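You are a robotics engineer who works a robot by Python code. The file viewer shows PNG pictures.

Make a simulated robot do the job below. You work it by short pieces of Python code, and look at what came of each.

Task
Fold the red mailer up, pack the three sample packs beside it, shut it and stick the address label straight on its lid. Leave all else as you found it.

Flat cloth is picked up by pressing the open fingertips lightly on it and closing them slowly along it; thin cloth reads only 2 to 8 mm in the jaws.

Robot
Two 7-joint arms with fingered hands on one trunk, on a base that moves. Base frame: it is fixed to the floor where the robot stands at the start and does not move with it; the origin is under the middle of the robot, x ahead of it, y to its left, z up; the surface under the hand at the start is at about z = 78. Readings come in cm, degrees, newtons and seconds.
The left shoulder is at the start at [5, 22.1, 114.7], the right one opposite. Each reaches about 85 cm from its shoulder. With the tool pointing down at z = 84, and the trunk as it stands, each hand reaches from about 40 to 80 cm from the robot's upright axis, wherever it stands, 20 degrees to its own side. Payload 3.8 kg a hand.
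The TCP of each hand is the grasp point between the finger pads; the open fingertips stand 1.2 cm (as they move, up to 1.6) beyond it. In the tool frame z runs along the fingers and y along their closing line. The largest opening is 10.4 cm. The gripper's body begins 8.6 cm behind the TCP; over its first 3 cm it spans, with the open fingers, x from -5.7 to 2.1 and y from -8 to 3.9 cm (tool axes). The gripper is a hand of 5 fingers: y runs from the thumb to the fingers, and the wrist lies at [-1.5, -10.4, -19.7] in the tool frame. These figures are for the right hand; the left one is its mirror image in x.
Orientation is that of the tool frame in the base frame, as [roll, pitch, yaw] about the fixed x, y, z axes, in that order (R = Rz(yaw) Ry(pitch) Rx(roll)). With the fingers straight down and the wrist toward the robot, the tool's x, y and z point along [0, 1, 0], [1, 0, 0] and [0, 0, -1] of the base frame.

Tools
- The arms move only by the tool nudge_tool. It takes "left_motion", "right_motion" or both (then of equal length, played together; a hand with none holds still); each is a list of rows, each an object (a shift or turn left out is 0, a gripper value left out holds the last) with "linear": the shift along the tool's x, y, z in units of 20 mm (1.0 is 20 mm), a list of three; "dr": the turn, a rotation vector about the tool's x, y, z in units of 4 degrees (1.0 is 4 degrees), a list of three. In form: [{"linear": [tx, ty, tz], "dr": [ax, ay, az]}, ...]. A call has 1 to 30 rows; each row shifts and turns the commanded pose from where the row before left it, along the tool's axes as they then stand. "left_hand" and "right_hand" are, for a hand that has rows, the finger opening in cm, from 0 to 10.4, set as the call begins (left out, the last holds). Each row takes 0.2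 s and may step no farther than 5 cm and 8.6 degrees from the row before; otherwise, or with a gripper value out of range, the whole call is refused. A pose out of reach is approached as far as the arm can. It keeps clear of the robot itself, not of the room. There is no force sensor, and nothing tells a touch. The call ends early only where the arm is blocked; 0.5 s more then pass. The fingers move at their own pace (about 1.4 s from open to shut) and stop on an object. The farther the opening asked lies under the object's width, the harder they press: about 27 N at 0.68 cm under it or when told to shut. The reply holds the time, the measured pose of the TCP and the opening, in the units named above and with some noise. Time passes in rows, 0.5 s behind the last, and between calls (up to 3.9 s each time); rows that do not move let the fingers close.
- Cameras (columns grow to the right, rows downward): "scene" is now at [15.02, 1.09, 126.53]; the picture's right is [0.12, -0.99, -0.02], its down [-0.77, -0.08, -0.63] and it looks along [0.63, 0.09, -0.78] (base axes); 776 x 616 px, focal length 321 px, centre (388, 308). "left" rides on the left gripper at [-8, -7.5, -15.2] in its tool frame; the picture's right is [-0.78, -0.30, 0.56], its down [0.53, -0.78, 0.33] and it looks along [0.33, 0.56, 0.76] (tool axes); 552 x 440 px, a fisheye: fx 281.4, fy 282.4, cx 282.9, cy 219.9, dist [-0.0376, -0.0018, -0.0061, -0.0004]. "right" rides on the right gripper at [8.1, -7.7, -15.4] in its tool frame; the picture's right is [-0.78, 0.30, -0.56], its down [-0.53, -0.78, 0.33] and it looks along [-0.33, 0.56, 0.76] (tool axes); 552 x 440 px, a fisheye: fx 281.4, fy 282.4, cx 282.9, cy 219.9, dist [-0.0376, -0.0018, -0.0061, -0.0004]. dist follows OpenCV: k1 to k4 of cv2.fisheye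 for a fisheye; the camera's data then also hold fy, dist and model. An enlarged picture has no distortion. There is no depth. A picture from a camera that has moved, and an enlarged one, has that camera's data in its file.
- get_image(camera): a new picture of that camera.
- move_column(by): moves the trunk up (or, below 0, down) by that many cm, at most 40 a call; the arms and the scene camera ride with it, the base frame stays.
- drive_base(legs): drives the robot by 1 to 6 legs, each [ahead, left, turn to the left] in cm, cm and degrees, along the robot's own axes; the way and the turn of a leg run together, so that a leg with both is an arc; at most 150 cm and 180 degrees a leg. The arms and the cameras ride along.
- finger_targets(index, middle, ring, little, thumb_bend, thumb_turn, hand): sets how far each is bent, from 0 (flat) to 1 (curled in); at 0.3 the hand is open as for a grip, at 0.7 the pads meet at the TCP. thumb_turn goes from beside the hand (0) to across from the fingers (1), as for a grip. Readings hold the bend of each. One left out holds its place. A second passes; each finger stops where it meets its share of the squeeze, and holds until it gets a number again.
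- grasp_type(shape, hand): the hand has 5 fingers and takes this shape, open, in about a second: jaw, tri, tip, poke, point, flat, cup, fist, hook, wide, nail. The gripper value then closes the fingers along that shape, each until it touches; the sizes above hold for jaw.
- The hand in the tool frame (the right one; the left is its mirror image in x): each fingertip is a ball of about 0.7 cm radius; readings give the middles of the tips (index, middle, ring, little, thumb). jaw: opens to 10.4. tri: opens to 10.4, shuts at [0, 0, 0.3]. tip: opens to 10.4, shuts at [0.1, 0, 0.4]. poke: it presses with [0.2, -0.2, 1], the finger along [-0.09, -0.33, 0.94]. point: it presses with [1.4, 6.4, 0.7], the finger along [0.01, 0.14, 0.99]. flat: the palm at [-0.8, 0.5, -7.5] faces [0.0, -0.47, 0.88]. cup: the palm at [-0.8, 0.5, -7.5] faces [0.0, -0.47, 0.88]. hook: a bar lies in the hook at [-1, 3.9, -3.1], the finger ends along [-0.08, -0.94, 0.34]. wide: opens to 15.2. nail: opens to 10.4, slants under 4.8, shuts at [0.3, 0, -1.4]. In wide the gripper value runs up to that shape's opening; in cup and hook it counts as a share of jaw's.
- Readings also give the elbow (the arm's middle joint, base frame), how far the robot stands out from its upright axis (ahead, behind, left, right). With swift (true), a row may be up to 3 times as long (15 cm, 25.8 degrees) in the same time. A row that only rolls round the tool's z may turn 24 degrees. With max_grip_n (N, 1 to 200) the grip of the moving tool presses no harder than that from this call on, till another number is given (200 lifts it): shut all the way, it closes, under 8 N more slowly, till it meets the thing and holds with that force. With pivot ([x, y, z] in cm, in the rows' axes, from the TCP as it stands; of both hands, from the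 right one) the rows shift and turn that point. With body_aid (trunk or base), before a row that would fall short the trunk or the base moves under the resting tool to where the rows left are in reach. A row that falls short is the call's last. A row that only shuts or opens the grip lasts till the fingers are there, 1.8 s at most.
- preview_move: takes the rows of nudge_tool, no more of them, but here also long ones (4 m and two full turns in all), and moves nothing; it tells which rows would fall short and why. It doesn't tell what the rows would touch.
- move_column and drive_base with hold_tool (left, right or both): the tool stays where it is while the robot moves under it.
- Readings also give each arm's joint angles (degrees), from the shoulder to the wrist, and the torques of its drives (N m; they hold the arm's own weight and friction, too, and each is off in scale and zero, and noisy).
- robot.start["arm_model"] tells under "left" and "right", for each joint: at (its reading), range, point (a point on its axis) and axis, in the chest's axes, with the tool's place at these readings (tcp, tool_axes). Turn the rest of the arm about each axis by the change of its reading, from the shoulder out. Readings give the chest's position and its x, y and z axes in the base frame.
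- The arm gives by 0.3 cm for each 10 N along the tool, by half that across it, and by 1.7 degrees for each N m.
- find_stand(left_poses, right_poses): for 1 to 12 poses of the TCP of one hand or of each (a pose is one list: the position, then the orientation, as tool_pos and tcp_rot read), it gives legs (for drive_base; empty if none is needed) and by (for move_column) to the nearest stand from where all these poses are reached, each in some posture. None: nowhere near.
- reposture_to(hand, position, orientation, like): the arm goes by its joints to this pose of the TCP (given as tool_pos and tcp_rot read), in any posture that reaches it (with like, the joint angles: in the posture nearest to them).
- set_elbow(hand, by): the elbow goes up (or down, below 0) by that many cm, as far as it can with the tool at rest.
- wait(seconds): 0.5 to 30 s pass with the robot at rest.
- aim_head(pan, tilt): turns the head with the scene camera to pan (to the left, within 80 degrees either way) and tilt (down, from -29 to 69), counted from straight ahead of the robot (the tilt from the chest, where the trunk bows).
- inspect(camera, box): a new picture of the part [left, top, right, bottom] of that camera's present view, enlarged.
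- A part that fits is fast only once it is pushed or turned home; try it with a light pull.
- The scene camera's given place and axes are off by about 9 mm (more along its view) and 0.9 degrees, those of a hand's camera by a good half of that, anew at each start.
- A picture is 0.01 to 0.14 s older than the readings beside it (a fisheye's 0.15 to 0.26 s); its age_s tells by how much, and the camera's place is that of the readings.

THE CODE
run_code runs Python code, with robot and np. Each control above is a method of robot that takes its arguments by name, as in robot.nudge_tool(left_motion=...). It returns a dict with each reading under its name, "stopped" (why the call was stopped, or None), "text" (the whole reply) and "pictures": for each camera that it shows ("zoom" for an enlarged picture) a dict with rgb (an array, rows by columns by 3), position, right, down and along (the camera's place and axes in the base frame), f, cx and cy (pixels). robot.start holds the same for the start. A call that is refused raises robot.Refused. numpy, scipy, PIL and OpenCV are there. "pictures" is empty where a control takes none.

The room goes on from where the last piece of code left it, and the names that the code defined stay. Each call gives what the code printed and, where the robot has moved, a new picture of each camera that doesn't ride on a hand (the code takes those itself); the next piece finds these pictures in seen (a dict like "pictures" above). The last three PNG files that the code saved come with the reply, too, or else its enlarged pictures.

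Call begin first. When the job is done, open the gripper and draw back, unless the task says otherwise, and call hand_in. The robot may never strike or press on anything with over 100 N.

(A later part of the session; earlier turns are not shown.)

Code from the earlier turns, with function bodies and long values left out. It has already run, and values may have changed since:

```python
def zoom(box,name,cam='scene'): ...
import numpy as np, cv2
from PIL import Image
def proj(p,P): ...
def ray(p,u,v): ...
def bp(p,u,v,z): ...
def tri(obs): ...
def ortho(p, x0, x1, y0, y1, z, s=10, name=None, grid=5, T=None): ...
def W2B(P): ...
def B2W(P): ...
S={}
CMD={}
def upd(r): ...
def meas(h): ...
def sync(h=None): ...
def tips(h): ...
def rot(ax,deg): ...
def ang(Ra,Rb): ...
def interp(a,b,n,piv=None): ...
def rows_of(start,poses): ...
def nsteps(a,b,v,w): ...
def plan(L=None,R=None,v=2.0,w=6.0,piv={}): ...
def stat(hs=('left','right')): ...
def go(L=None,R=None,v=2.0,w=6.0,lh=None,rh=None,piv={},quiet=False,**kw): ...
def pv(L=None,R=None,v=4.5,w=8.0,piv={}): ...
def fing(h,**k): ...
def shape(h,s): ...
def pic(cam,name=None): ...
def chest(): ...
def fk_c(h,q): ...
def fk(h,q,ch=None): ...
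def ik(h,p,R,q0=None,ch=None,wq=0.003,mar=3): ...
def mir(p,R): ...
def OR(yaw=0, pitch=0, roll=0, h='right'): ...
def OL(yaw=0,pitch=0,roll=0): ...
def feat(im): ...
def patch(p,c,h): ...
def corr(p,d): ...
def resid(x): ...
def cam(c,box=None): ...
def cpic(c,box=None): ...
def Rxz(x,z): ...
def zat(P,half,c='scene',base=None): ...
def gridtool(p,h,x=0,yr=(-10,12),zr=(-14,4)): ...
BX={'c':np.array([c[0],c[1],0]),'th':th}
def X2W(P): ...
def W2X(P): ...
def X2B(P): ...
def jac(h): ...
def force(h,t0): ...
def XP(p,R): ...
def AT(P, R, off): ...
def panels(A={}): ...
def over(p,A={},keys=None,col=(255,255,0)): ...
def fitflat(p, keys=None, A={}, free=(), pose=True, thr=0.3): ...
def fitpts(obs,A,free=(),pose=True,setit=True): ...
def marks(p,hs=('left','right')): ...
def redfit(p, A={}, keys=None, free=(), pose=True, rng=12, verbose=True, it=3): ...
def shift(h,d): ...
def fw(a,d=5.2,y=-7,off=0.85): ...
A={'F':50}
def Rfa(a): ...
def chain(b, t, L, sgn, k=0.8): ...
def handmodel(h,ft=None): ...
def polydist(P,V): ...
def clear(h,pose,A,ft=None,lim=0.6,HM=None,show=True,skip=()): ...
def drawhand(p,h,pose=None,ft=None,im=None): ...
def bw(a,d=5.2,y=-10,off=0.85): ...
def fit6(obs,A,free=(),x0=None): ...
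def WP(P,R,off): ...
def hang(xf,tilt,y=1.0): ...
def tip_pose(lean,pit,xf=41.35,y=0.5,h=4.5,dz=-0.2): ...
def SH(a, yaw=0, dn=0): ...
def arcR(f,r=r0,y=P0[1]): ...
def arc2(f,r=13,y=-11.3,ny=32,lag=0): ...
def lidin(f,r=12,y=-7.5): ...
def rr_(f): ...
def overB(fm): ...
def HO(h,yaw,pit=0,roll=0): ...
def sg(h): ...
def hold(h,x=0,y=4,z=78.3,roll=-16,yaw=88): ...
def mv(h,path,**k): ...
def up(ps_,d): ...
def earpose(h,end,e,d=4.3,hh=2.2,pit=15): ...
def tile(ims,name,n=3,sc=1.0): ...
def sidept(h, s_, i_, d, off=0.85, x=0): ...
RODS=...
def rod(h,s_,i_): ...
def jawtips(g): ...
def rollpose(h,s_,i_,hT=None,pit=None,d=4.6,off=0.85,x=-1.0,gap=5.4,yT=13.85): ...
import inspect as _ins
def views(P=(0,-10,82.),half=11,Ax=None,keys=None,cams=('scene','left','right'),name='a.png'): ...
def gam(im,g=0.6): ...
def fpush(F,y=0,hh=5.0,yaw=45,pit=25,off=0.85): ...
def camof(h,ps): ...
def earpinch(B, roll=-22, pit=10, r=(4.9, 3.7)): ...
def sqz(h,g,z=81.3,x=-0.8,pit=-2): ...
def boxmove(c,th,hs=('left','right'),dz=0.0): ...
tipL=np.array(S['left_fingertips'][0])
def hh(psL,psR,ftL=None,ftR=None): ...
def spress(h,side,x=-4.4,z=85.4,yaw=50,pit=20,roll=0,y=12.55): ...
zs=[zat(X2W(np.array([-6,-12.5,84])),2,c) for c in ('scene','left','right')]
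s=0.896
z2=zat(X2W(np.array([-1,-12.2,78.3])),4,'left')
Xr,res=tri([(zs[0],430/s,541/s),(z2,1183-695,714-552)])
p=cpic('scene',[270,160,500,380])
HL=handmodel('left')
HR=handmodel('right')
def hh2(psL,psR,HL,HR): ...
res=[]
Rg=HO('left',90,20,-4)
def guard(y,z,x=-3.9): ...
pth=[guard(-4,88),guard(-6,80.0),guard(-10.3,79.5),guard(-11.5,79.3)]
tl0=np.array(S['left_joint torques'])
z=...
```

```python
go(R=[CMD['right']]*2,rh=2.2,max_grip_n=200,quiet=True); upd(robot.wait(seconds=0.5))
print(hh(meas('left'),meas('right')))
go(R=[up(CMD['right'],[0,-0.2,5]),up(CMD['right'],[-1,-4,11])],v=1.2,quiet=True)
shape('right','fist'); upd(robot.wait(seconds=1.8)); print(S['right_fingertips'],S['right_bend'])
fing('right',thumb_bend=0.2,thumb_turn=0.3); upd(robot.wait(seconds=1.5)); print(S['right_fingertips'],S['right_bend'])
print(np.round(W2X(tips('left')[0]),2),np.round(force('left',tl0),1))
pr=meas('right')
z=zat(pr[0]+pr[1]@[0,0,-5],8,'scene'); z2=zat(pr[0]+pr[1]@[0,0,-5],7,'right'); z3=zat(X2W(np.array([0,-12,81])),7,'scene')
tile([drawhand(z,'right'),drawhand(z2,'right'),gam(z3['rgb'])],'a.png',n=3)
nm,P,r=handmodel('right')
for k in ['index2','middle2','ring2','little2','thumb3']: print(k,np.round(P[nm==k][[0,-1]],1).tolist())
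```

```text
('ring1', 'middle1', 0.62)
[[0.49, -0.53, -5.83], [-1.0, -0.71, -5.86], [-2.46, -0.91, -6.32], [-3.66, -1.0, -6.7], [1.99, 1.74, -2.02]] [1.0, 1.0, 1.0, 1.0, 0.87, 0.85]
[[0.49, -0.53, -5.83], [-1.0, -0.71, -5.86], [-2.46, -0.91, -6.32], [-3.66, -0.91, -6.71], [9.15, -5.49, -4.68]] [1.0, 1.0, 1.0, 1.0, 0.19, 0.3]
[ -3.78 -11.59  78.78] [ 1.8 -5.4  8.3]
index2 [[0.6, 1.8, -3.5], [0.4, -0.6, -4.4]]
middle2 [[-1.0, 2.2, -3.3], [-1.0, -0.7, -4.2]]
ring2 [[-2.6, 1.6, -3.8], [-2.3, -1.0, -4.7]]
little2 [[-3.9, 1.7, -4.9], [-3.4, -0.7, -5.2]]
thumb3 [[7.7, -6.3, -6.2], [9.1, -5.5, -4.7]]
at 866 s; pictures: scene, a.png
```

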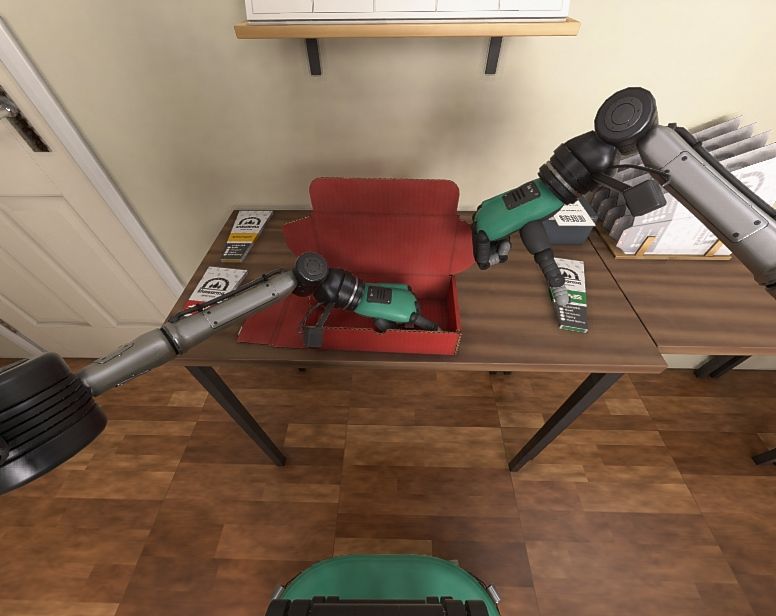

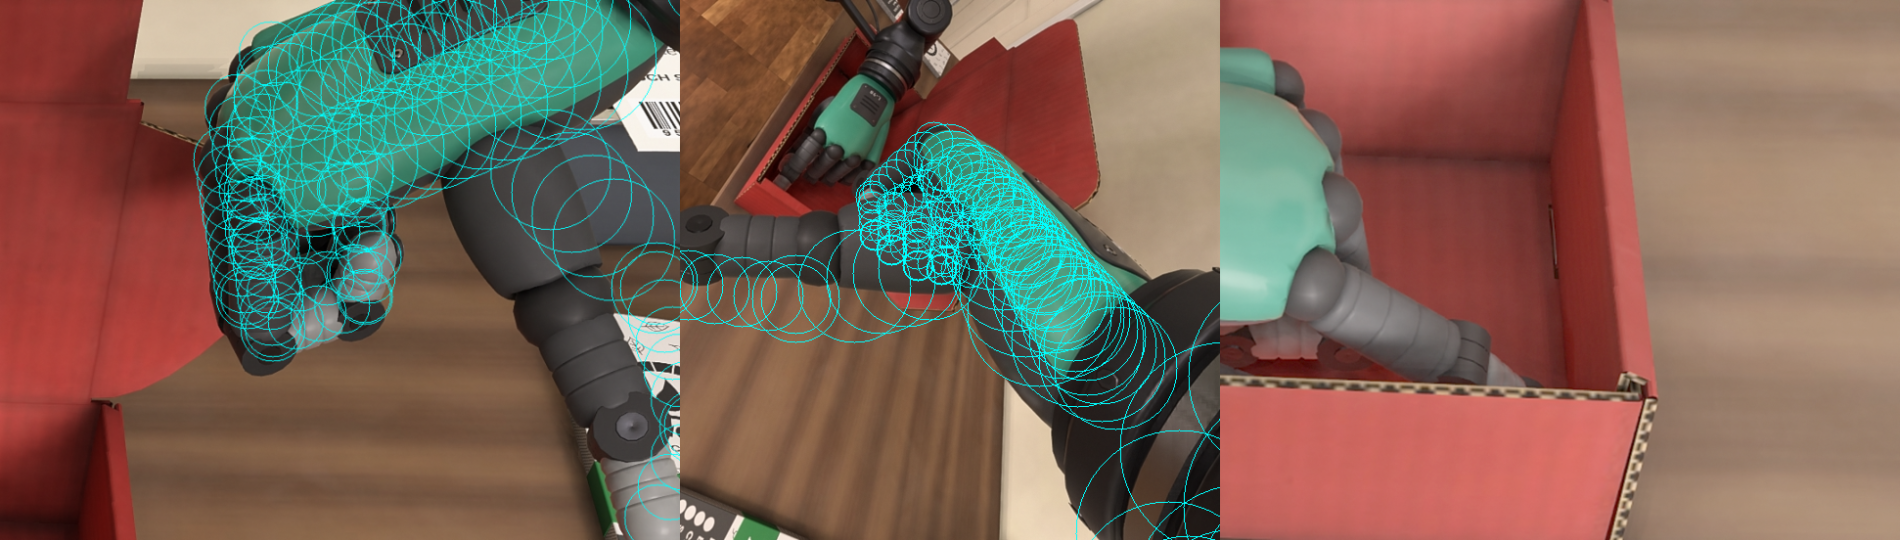

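```python
HR=handmodel('right')
def kn(h,z,x=1.2,y=12.4,pit=12): return AT(np.array([x,sg(h)*y,z]),HO(h,90,pit),[0.3*sg(h),0.75,-3.85])
for z in (88,85.5,84.9): print(hh2(meas('left'),kn('right',z),HL,HR),clear('right',kn('right',z),A,lim=1.2,HM=HR,show=False))
go(R=[kn('right',89),kn('right',86.3)],v=1.5); tr0=np.array(S['right_joint torques'])
tile([gam(zat(X2W(np.array([0,-12.4,84])),5,c)['rgb'],0.6) for c in ('scene','left','right')],'a.png',n=3)
```

```text
('ring1', 'middle1', 4.41) {'lid': ('little1', 0.3), 'wR': ('palm', -0.0)}
('middle1', 'index1', 3.83) {'eBR': ('ring2', 0.8), 'lid': ('little1', 0.3), 'wR': ('palm', -0.1), 'sR': ('middle2', 0.3), 'iR': ('middle2', 0.2)}
('index1', 'index1', 3.55) {'eBR': ('ring2', 0.2), 'lid': ('little1', 0.3), 'wR': ('palm', -0.1), 'sR': ('middle2', -0.3), 'iR': ('middle2', -0.4)}
right p [ 47.76 -12.54  82.32] err [ 0.03 -0.02 -0.06] angerr 0.3 gap 8.55 q [53.4, 37.9, -43.3, 79.2, 97.4, -72.9, -66.3]
at 868 s; pictures: scene, a.png
```

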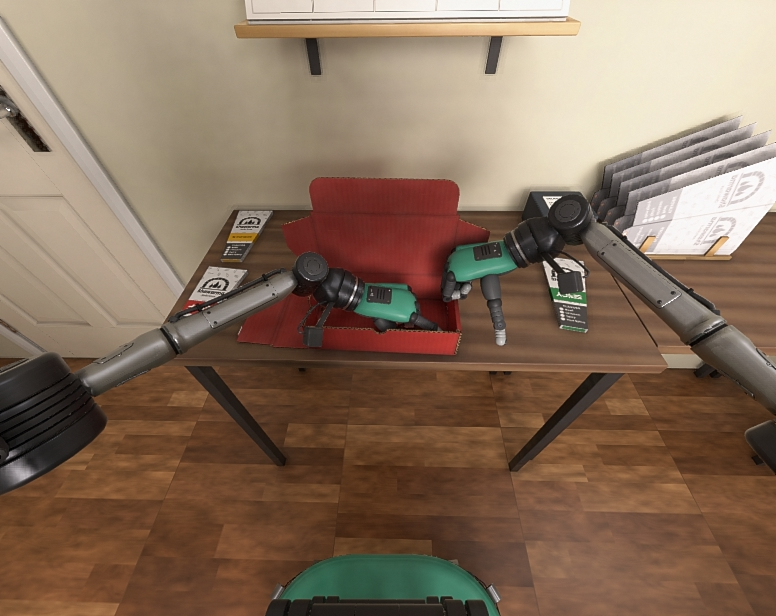

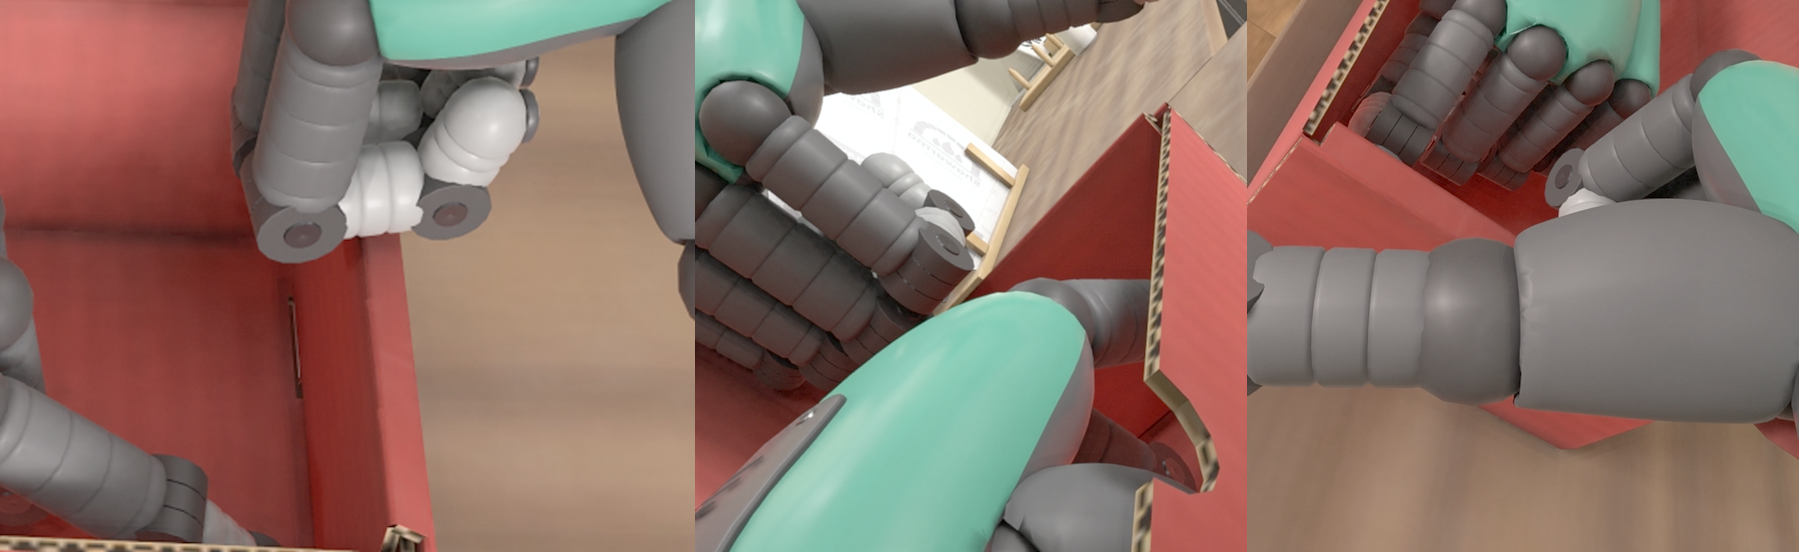

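```python
go(R=kn('right',86.2,x=0.0),v=1,quiet=True); tr0=np.array(S['right_joint torques'])
ims=[]; ims2=[]
for z in (85.5,84.9,84.3,83.7,83.2):
    go(R=[kn('right',z,x=0.0)]*2,v=0.3,quiet=True)
    pm,Rm=meas('right'); c=W2X(pm+Rm@[-0.3,0.75,-3.85]); f=force('right',tr0)
    print(z,np.round(pm-CMD['right'][0],2),np.round(c,2),np.round(f,1),S['right_bend'],np.round(W2X(tips('left')[0]),2))
    ims.append(gam(zat(X2W(np.array([3.45,-12.3,78.1])),1.8,'scene')['rgb'],0.5)[130:490,230:550]); ims2.append(zat(X2W(np.array([-6,-12.6,84.4])),1.6,'scene')['rgb'][130:490,230:550])
    if np.linalg.norm(f)>32: break
tile(ims+ims2,'a.png',n=len(ims))
```

```text
85.5 [0.12 0.1  0.28] [  0.07 -12.29  85.78] [-1.3  0.9  6. ] [1.0, 1.0, 1.0, 1.0, 0.19, 0.3] [ -3.77 -11.62  78.68]
84.9 [0.1  0.15 0.86] [  0.02 -12.25  85.77] [-1.9  1.6 12.7] [1.0, 1.0, 1.0, 1.0, 0.19, 0.3] [ -3.79 -11.6   78.63]
84.3 [0.19 0.3  1.19] [  0.08 -12.11  85.5 ] [-0.5  3.2 18.2] [1.0, 1.0, 1.0, 1.0, 0.19, 0.3] [ -3.92 -11.68  78.7 ]
83.7 [0.12 0.23 1.6 ] [ -0.   -12.19  85.31] [-1.2  3.6 25. ] [1.0, 1.0, 1.0, 1.0, 0.19, 0.3] [ -3.88 -11.59  78.73]
83.2 [0.11 0.26 2.02] [ -0.03 -12.16  85.23] [-4.3  4.3 33.5] [1.0, 1.0, 1.0, 1.0, 0.18, 0.3] [ -4.   -11.4   78.62]
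at 873 s; pictures: scene, a.png
```

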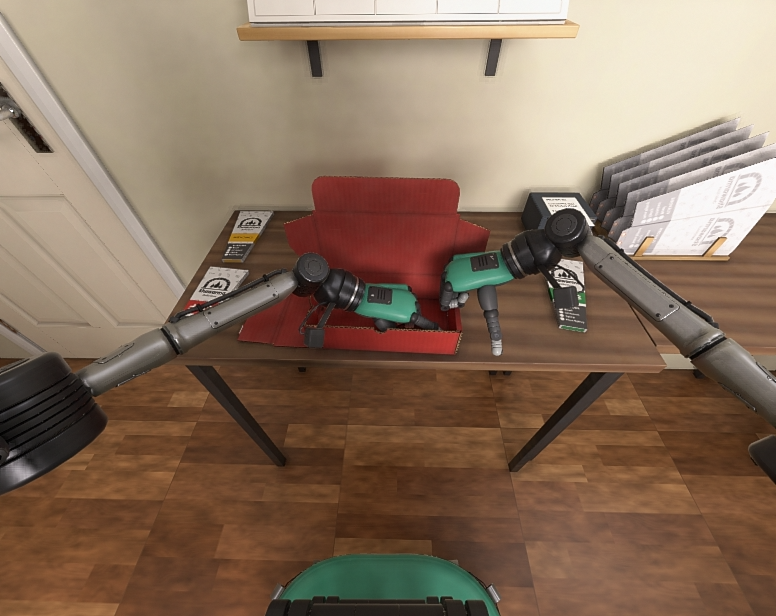

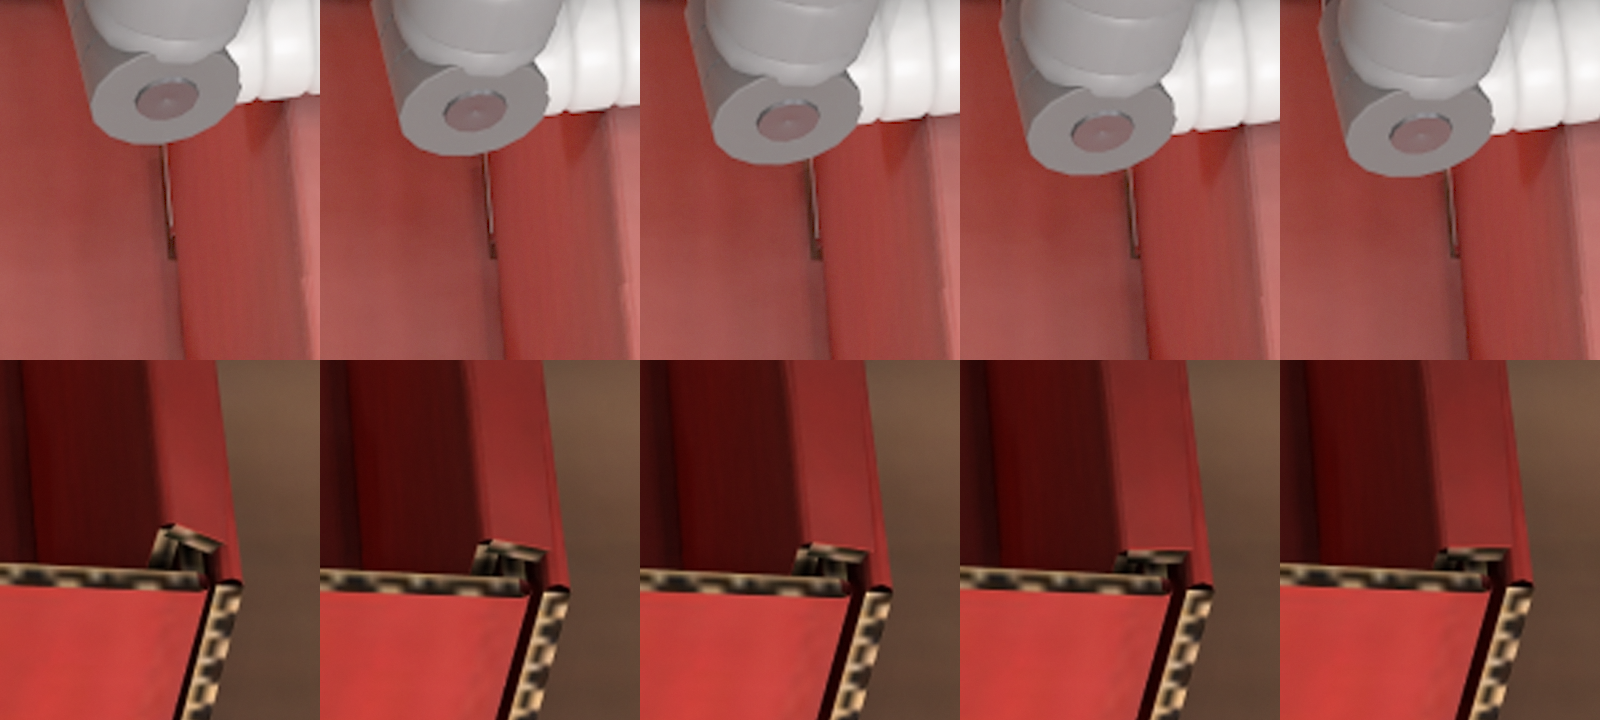

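```python
upd(robot.wait(seconds=1.0))
def snap():
    return gam(zat(X2W(np.array([3.45,-12.3,78.1])),1.8,'scene')['rgb'],0.5)[130:490,230:550], zat(X2W(np.array([-6,-12.6,84.4])),1.6,'scene')['rgb'][130:490,230:550]
go(R=[kn('right',86.5,x=0.0),up(kn('right',90,x=0.0),[-1,-4,0])],v=0.8,quiet=True)
S_=[snap()]
go(L=[guard(-11.3,78.6),guard(-11.0,79.1)],v=0.3,quiet=True); S_.append(snap()); print(np.round(W2X(tips('left')[0]),2))
go(L=[guard(-10.4,79.1)],v=0.3,quiet=True); S_.append(snap()); print(np.round(W2X(tips('left')[0]),2))
tile([s[0] for s in S_]+[s[1] for s in S_],'a.png',n=len(S_))
```

```text
[ -4.03 -10.93  78.9 ]
[ -3.89 -10.38  79.05]
at 879 s; pictures: scene, a.png
```

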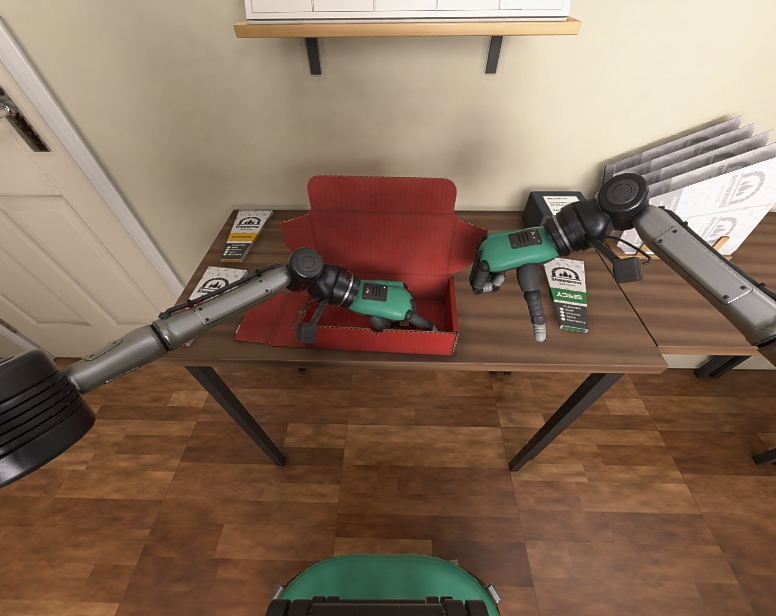

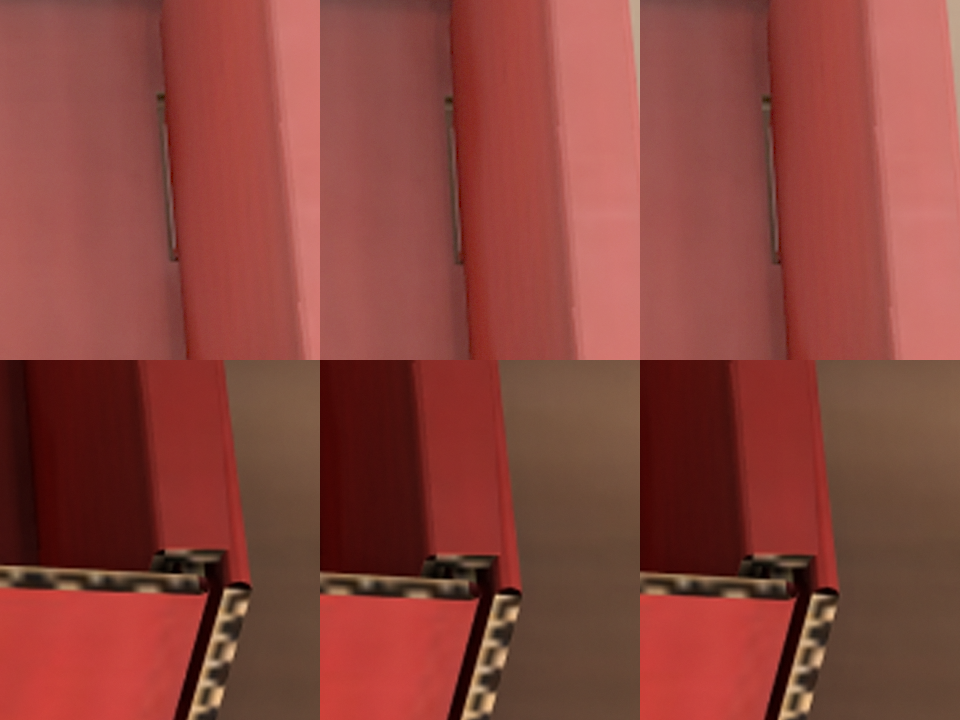

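```python
go(L=[guard(-9.5,80.5),guard(-5,90),(np.array([36,22,92.]),HO('left',60,25,0))],v=2,quiet=True)
go(R=up(CMD['right'],[-1,-2,5]),v=2,quiet=True)
shape('right','jaw'); upd(robot.wait(seconds=1.5)); go(R=CMD['right'],rh=3.0,quiet=True); upd(robot.wait(seconds=1.0))
A.update(sR=90,iR=180)
p=cpic('scene',[220,160,500,380]); redfit(p,A,['lid','tuck','wL','F','sL','iL'],free=('F','B'),pose=True)
z=zat(X2W(np.array([0,-12.4,80])),7,'left')
tile([over(p,A,['lid','tuck','wL','F','B','sL','iL','eFL','eBL']),gam(z['rgb'])],'a.png',n=2)
```

```text
n 159 med 0.77 c [47.59  0.21  0.  ] th -3.9 {'F': 88.8, 'B': 87.6}
at 891 s; pictures: scene, a.png
```

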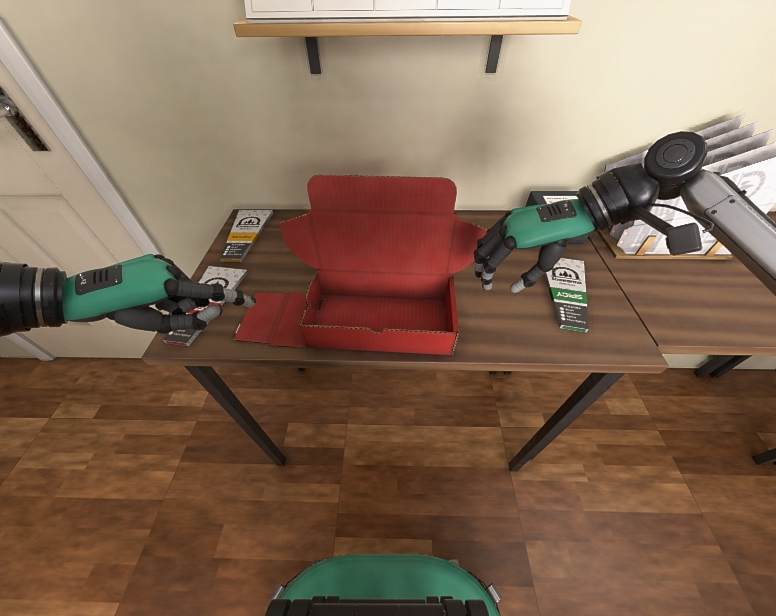

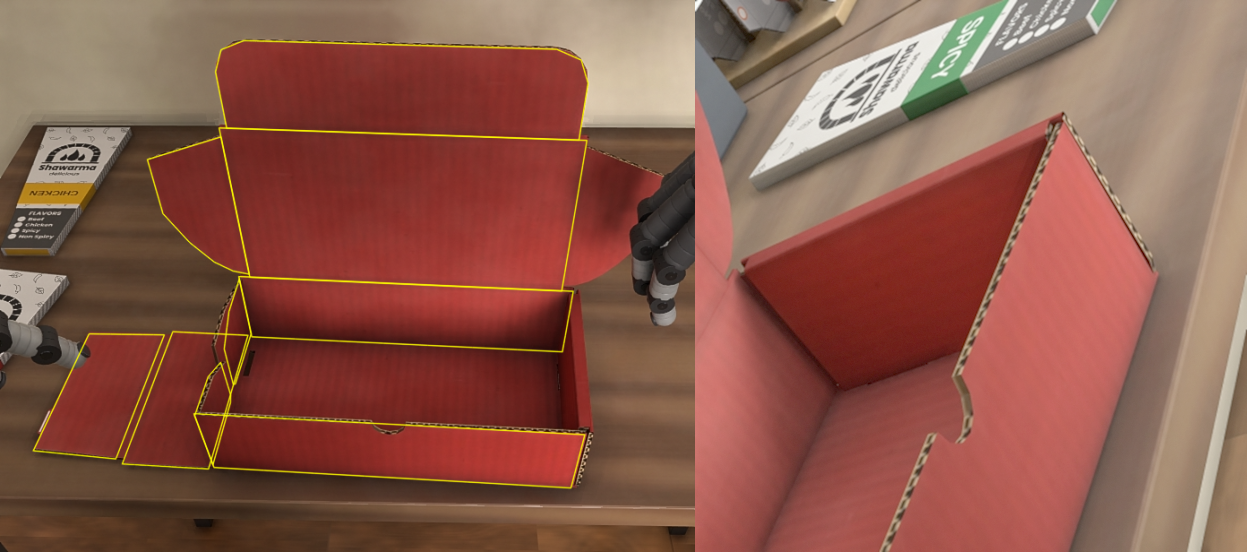

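```python
ps=XP(np.array([-1.2,-12.7,81.8]),HO('right',90,0))
for q in (up(ps,[0,0,5]),ps): clear('right',q,A,lim=0.8)
go(R=[up(ps,[0,0,6]),ps],v=1.5)
go(R=[ps]*3,rh=0.0,max_grip_n=15,quiet=True); upd(robot.wait(seconds=0.7)); print(S['right_finger_gap'])
p=cpic('scene',[220,160,500,380]); redfit(p,A,['lid','tuck','wL','F','sL','iL'],free=('F','B'),pose=True)
T_=boxmove((41.6,0.3),0.0,hs=('right',))
go(R=T_['right'],v=0.6,w=1)
BX['c']=np.array([41.6,0.3,0.]); BX['th']=0.0
p=cpic('scene',[210,175,500,400]); redfit(p,A,['lid','tuck','wL','F','sL','iL'],free=('F','B'),pose=True,rng=25)
Image.fromarray(over(p,A,['lid','tuck','wL','F','B','sL','iL','eFL','eBL'])).save('a.png')
```

```text
{}
{}
right p [ 45.59 -12.47  81.93] err [ 0.05 -0.08  0.13] angerr 0.3 gap 3.09 q [56.1, 39.7, -48.9, 87.4, 87.3, -74.7, -54.4]
0.11
n 152 med 0.45 c [49.02 -0.28  0.  ] th -10.5 {'F': 88.7, 'B': 87.6}
right p [ 40.43 -12.2   81.9 ] err [0.05 0.03 0.1 ] angerr 0.5 gap 0.07 q [52.2, 44.1, -48.5, 96.8, 90.4, -77.7, -59.1]
n 169 med 0.74 c [42.81  0.05  0.  ] th -5.8 {'F': 88.5, 'B': 87.7}
at 898 s; pictures: scene, a.png
```

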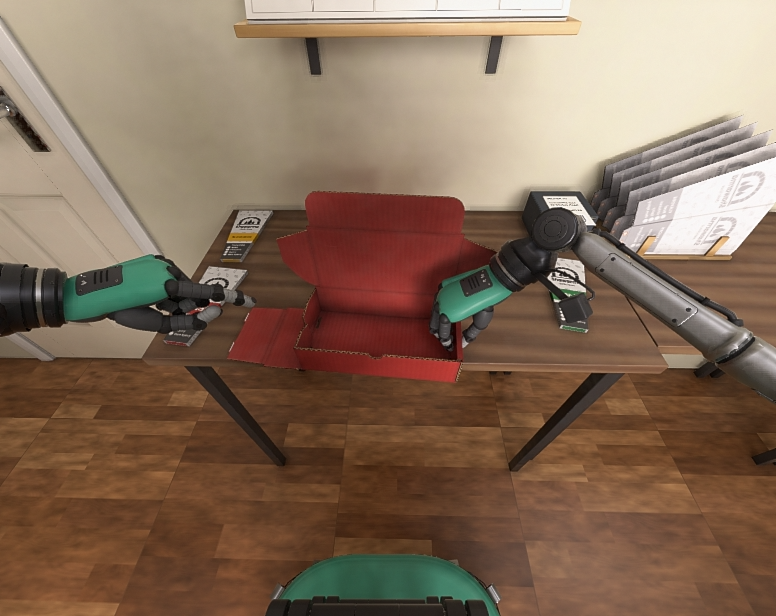

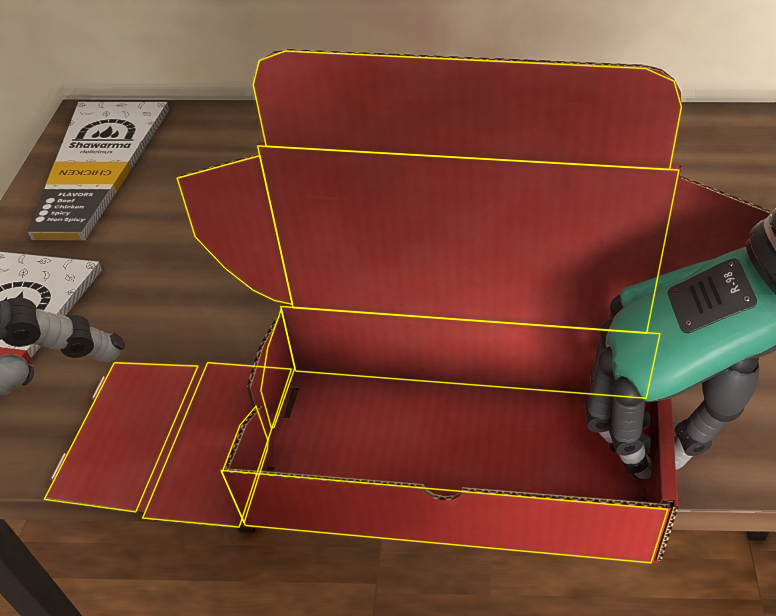

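```python
for it in range(2):
    T_=boxmove((41.7,0.3),0.0,hs=('right',))
    go(R=T_['right'],v=0.6,w=1,quiet=True)
    BX['c']=np.array([41.7,0.3,0.]); BX['th']=0.0
    p=cpic('scene',[210,175,500,400]); redfit(p,A,['lid','tuck','wL','F','sL','iL'],free=('F','B'),pose=True,rng=25)
    if abs(BX['th'])<1.5: break
stat(['right']); print(np.round(W2X(tips('right')),1))
Image.fromarray(over(p,A,['lid','tuck','wL','F','B','sL','iL','eFL','eBL'])).save('a.png')
```

```text
n 175 med 0.74 c [41.63  0.4   0.  ] th 0.5 {'F': 88.5, 'B': 87.7}
right p [ 40.48 -12.17  81.9 ] err [-0.04 -0.01  0.1 ] angerr 0.4 gap 0.08 q [54.0, 41.9, -49.2, 93.4, 92.0, -81.5, -65.4]
[[ -2.  -11.9  81.3]
 [ -0.3 -11.7  81.5]
 [  1.3 -11.6  82. ]
 [  2.9 -11.5  83.2]
 [ -1.  -13.7  81.6]]
at 900 s; pictures: scene, a.png
```

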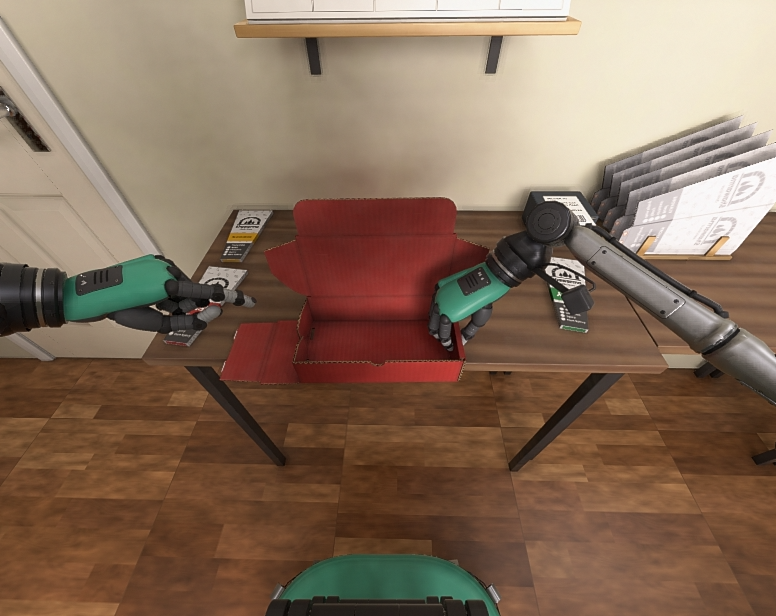

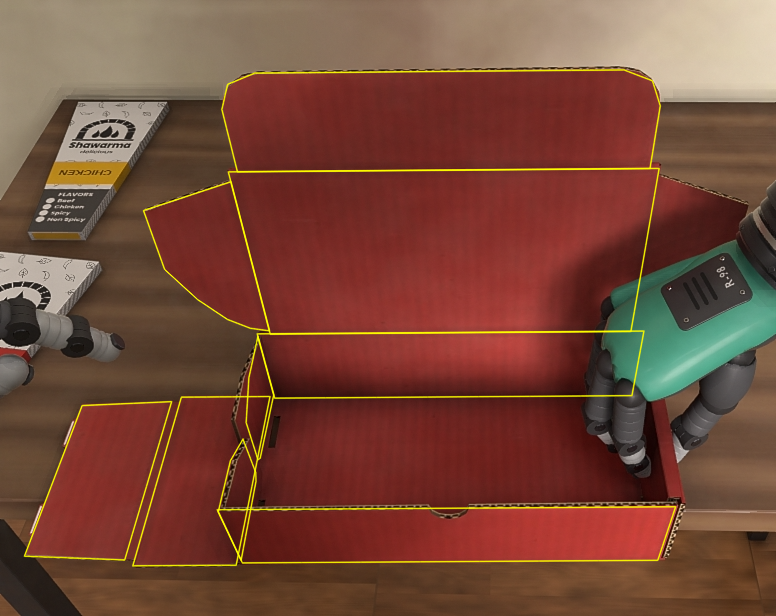

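```python
go(R=[CMD['right']]*2,rh=2.8,max_grip_n=200,quiet=True); upd(robot.wait(seconds=0.6))
go(R=[up(CMD['right'],[0,0,6]),up(CMD['right'],[-1,3,8])],v=1.5,quiet=True)
go(R=CMD['right'],rh=9.0,quiet=True); upd(robot.wait(seconds=1.2))
p=cpic('scene',[210,175,500,400]); redfit(p,A,['lid','tuck','wL','F','sL','iL'],free=('F','B'),pose=True)
hp=hold('right',x=0.0,y=4.5,roll=-12)
for q in (up(hp,[0,0,9]),up(hp,[0,0,3]),up(hp,[0,0,1.1])): clear('right',q,A,lim=1.0)
A['eBL']=80
HL=handmodel('left')
for e in (60,70,80,100,120,138):
    ps=earpose('left','B',e,hh=1.5); q,er,_=ik('left',*ps); print(e,np.round(W2X(ps[0]),1),np.round(W2X(ps[0]+ps[1]@tipL),1),round(er,2),clear('left',ps,dict(A,eBL=max(e,80)),lim=0.8,HM=HL,show=False),hh(ps,up(hp,[0,0,1.1])))
```

```text
n 160 med 0.74 c [41.48  0.36  0.  ] th 1.2 {'F': 88.6, 'B': 87.7}
{'table': ('index3', 0.1)}
hold [-3.56  0.02 15.12]
Traceback (most recent call last):
  File "code152", line 6, in <module>
    for q in (up(hp,[0,0,9]),up(hp,[0,0,3]),up(hp,[0,0,1.1])): clear('right',q,A,lim=1.0)
              ~~^^^^^^^^^^^^
  File "code99", line 9, in up
    def up(ps_,d): return (ps_[0]+np.array(d,float),ps_[1])
                           ~~~^^^
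TypeError: 'NoneType' object is not subscriptable
at 910 s; pictures: scene, 1438_zoom.png
```

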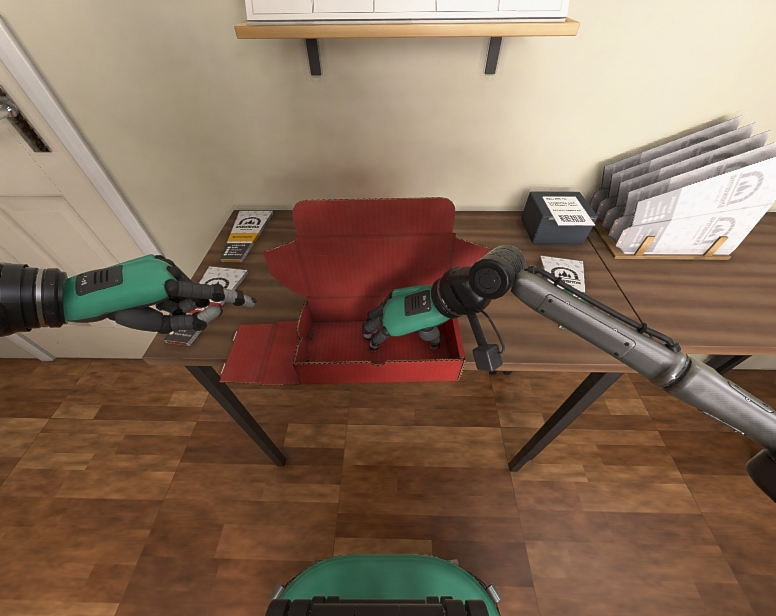

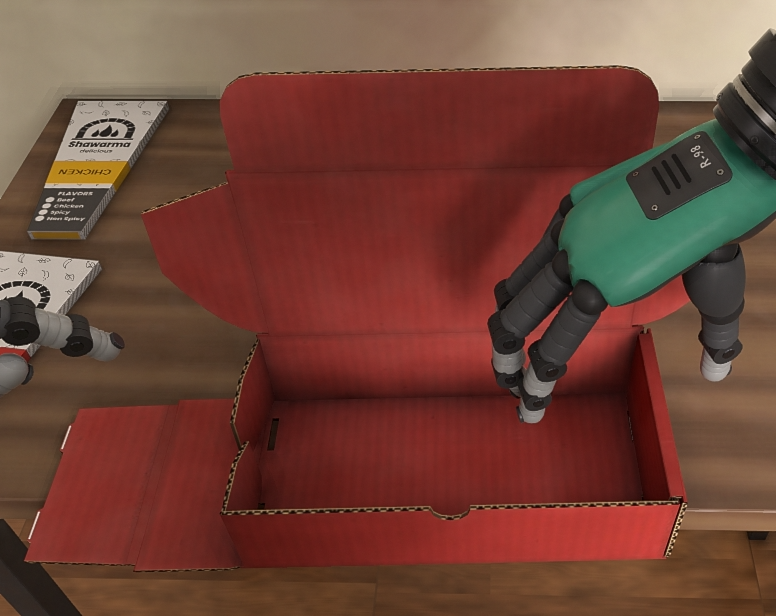

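```python
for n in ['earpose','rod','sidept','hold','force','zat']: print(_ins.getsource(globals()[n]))
p=cpic('scene',[210,175,500,400]); redfit(p,A,['lid','tuck','wL','F','sL','iL'],free=('F','B'),pose=True)
A['eBL']=80
HL=handmodel('left')
for e in (55,70,80,100,120,138):
    ps=earpose('left','B',e,hh=1.5); q,er,_=ik('left',*ps); print(e,np.round(W2X(ps[0]),1),np.round(W2X(ps[0]+ps[1]@tipL),1),round(er,2),clear('left',ps,dict(A,eBL=max(e,80)),lim=0.8,HM=HL,show=False),hh(ps,meas('right')))
```

```text
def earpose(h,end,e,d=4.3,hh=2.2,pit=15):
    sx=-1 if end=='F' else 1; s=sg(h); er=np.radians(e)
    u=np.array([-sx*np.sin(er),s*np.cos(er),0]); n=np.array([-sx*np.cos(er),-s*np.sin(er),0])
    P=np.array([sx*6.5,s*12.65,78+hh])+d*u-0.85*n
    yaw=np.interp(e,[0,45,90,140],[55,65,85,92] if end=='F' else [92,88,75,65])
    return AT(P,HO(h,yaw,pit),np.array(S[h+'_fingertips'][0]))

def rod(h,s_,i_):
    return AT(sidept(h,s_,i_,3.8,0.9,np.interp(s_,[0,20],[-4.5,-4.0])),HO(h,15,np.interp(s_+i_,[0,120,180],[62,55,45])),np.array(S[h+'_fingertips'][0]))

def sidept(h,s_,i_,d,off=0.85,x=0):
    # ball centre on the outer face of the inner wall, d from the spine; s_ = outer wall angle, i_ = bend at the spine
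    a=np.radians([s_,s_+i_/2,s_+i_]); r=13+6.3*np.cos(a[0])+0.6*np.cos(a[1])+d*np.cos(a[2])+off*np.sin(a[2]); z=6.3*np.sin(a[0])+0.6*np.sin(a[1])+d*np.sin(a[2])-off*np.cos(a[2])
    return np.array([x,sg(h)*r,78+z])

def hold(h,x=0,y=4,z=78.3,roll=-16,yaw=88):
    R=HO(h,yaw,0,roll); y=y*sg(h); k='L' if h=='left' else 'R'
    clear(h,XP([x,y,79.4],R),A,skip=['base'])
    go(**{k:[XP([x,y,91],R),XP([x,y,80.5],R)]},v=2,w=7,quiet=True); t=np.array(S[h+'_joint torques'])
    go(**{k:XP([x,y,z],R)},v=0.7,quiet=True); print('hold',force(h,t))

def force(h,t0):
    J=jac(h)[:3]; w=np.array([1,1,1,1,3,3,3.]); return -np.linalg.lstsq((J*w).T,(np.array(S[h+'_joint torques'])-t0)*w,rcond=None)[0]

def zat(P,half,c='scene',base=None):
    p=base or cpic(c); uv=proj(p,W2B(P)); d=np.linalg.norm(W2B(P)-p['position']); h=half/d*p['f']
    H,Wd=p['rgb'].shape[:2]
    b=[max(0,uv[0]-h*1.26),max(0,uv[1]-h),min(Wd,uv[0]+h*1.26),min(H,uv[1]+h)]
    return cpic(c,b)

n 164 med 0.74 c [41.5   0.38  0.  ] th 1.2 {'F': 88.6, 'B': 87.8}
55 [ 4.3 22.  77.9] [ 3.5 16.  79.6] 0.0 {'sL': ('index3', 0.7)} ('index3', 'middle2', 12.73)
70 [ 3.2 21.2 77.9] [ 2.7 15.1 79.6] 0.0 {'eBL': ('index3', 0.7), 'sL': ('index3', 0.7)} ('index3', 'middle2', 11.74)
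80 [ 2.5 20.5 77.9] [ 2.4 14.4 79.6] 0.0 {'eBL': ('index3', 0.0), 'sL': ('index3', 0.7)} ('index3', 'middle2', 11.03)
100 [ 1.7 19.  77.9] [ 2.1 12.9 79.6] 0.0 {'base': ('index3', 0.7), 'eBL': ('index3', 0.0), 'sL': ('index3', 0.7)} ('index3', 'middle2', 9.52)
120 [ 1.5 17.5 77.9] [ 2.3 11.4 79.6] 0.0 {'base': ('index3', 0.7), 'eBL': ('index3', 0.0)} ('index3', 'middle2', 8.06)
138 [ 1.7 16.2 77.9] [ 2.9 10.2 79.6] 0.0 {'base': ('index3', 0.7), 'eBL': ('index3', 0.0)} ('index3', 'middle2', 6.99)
at 910 s; pictures: 1444_zoom.png
```

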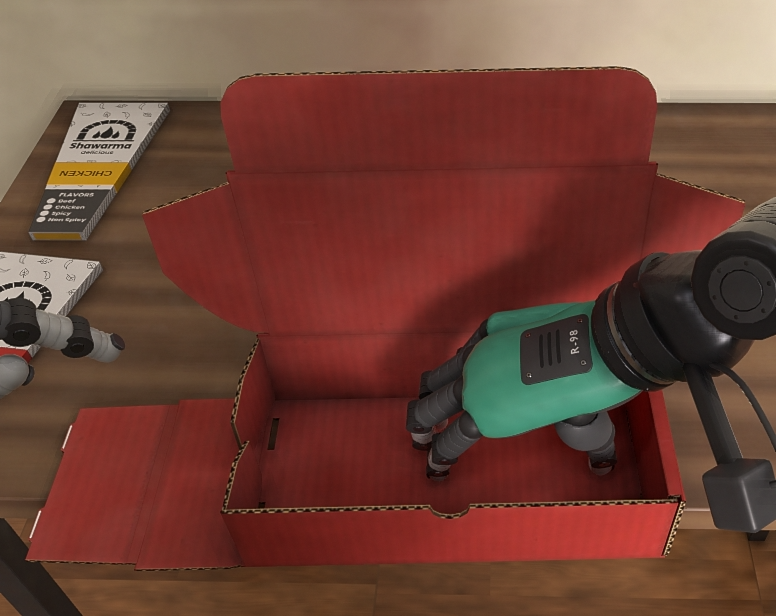

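```python
E=lambda e: earpose('left','B',e,hh=1.6)
pa=up(E(55),[-3,2,9]); 
for q in (pa,up(E(55),[-1,1,3])): clear('left',q,A,lim=1.0,HM=HL)
go(L=[pa,up(E(55),[-1,1,3]),E(55)],v=2,quiet=True)
go(L=[E(e) for e in (70,80,90,100,110,120,128,134)],v=0.8,w=4,quiet=True)
z0=zat(X2W(np.array([1,12,81])),6,'scene')
go(L=[E(e) for e in (120,105,90,75,62)],v=1.0,w=5,quiet=True)
go(L=[up(E(58),[-1,2,3]),up(E(58),[-5,4,9])],v=2,quiet=True)
A['eBL']=90
z1=zat(X2W(np.array([1,12,81])),6,'scene'); z2=zat(X2W(np.array([1,12,81])),7,'right')
tile([z0['rgb'],over(z1,A,['eFL','eBL']),over(z2,A,['eFL','eBL'])],'a.png',n=3)
```

```text
{}
{}
at 921 s; pictures: scene, a.png
```

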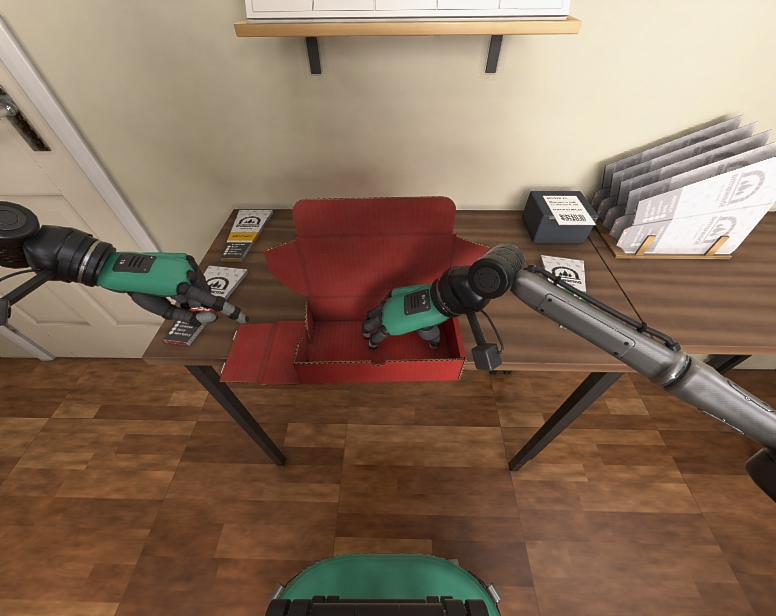

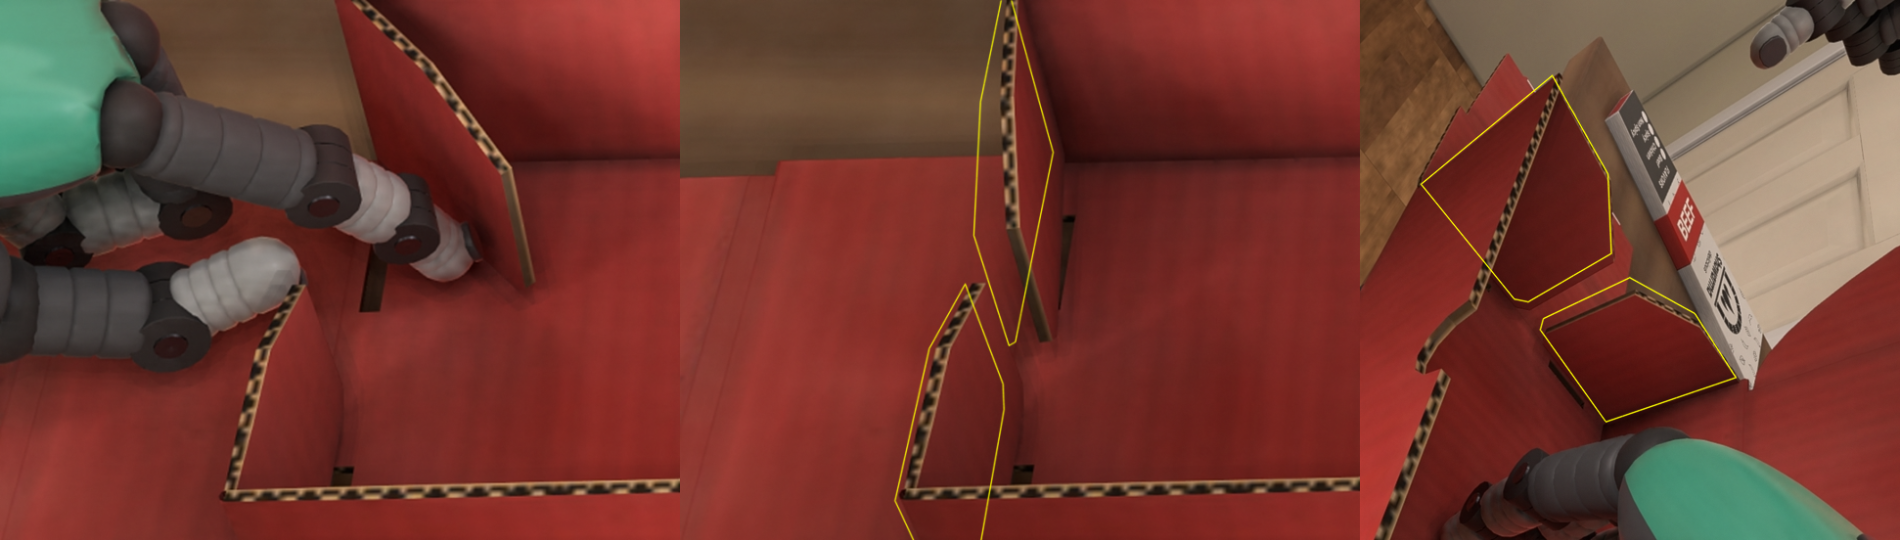

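```python
def earin(e,d=4.9,hh_=4.2,roll=-22,yaw=80,pit=0):
    er=np.radians(e); u=np.array([-np.sin(er),np.cos(er),0]); n=np.array([-np.cos(er),-np.sin(er),0])
    P=np.array([6.5,12.65,78+hh_])+d*u+0.85*n
    return AT(P,HO('left',yaw,pit,roll),tipL)
A['eBL']=96
for yaw,roll in[(80,-22),(70,-15),(60,-10),(90,-28)]:
    ps=earin(100,yaw=yaw,roll=roll); print(yaw,roll,clear('left',ps,A,lim=1.0,HM=HL,show=False),hh(ps,meas('right')),round(ik('left',*ps)[1],2))
```

```text
80 -22 {'eBL': ('index2', 0.4)} ('index2', 'middle1', 7.13) 0.0
70 -15 {'eBL': ('index2', 0.4)} ('index2', 'middle1', 7.12) 0.01
60 -10 {'eFL': ('thumb3', 0.9), 'eBL': ('index2', 0.4)} ('index2', 'middle1', 7.15) 0.01
90 -28 {'eBL': ('index2', 0.3)} ('index2', 'middle1', 7.21) 0.0
at 921 s; pictures: none, as the robot has not moved
```

```python
EI=lambda e: earin(e,yaw=70,roll=-15)
go(L=[up(CMD['left'],[0,0,4]),up(EI(106),[-1.5,0,7]),EI(106)],v=2,quiet=True)
go(L=[EI(e) for e in (100,95,90,87,87)],v=0.3,w=4,quiet=True)
z0=zat(X2W(np.array([1,12,81])),6,'scene')
go(L=[EI(102),up(EI(104),[-1.5,0,7]),up(EI(104),[-6,10,7])],v=1.5,quiet=True)
A['eBL']=91
z1=zat(X2W(np.array([1,12,81])),6,'scene'); z2=zat(X2W(np.array([1,12,81])),7,'right')
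tile([z0['rgb'],over(z1,A,['eFL','eBL']),over(z2,A,['eFL','eBL'])],'a.png',n=3)
st=rod('left',0,0)
for q in [up(st,[-4.5,0,8]),up(st,[-4.5,0,-1.2]),up(st,[0,0,-1.2])]: print(np.round(q[0],1),clear('left',q,A,lim=0.8,HM=HL,show=False),round(ik('left',*q)[1],2))
for s_,i_ in RODS:
    q=rod('left',s_,i_); print(s_,i_,clear('left',q,dict(A,sL=s_,iL=i_),lim=0.6,HM=HL,show=False),hh(q,meas('right'))[2],round(ik('left',*q)[1],2))
```

```text
[29.6 26.1 79.5] {} 0.0
[29.6 26.1 70.3] {} 0.0
[34.1 26.1 70.3] {'iL': ('index2', 0.5)} 0.01
0 0 {'iL': ('index2', -0.6)} 21.42 0.0
8 7 {'iL': ('index2', -0.6)} 21.12 0.0
16 14 {'iL': ('index2', -0.4)} 20.39 0.0
25 21 {'iL': ('index2', -0.2)} 19.38 0.0
35 22 {'iL': ('index2', -0.0)} 18.35 0.0
45 24 {'iL': ('index3', 0.1)} 17.11 0.0
55 26 {'iL': ('index3', 0.1)} 15.73 0.0
65 28 {'iL': ('index3', 0.1)} 14.21 0.0
75 30 {'iL': ('index3', 0.1)} 12.58 0.0
85 32 {'iL': ('index3', 0.1)} 10.87 0.0
90 38 {'iL': ('index3', 0.1)} 9.66 0.0
91 50 {'iL': ('index3', 0.0)} 8.7 0.0
91 62 {'iL': ('index3', 0.0)} 7.95 0.0
91 74 {'iL': ('index3', 0.0)} 7.29 0.0
91 86 {'iL': ('index3', 0.0)} 6.76 0.0
at 929 s; pictures: scene, a.png
```

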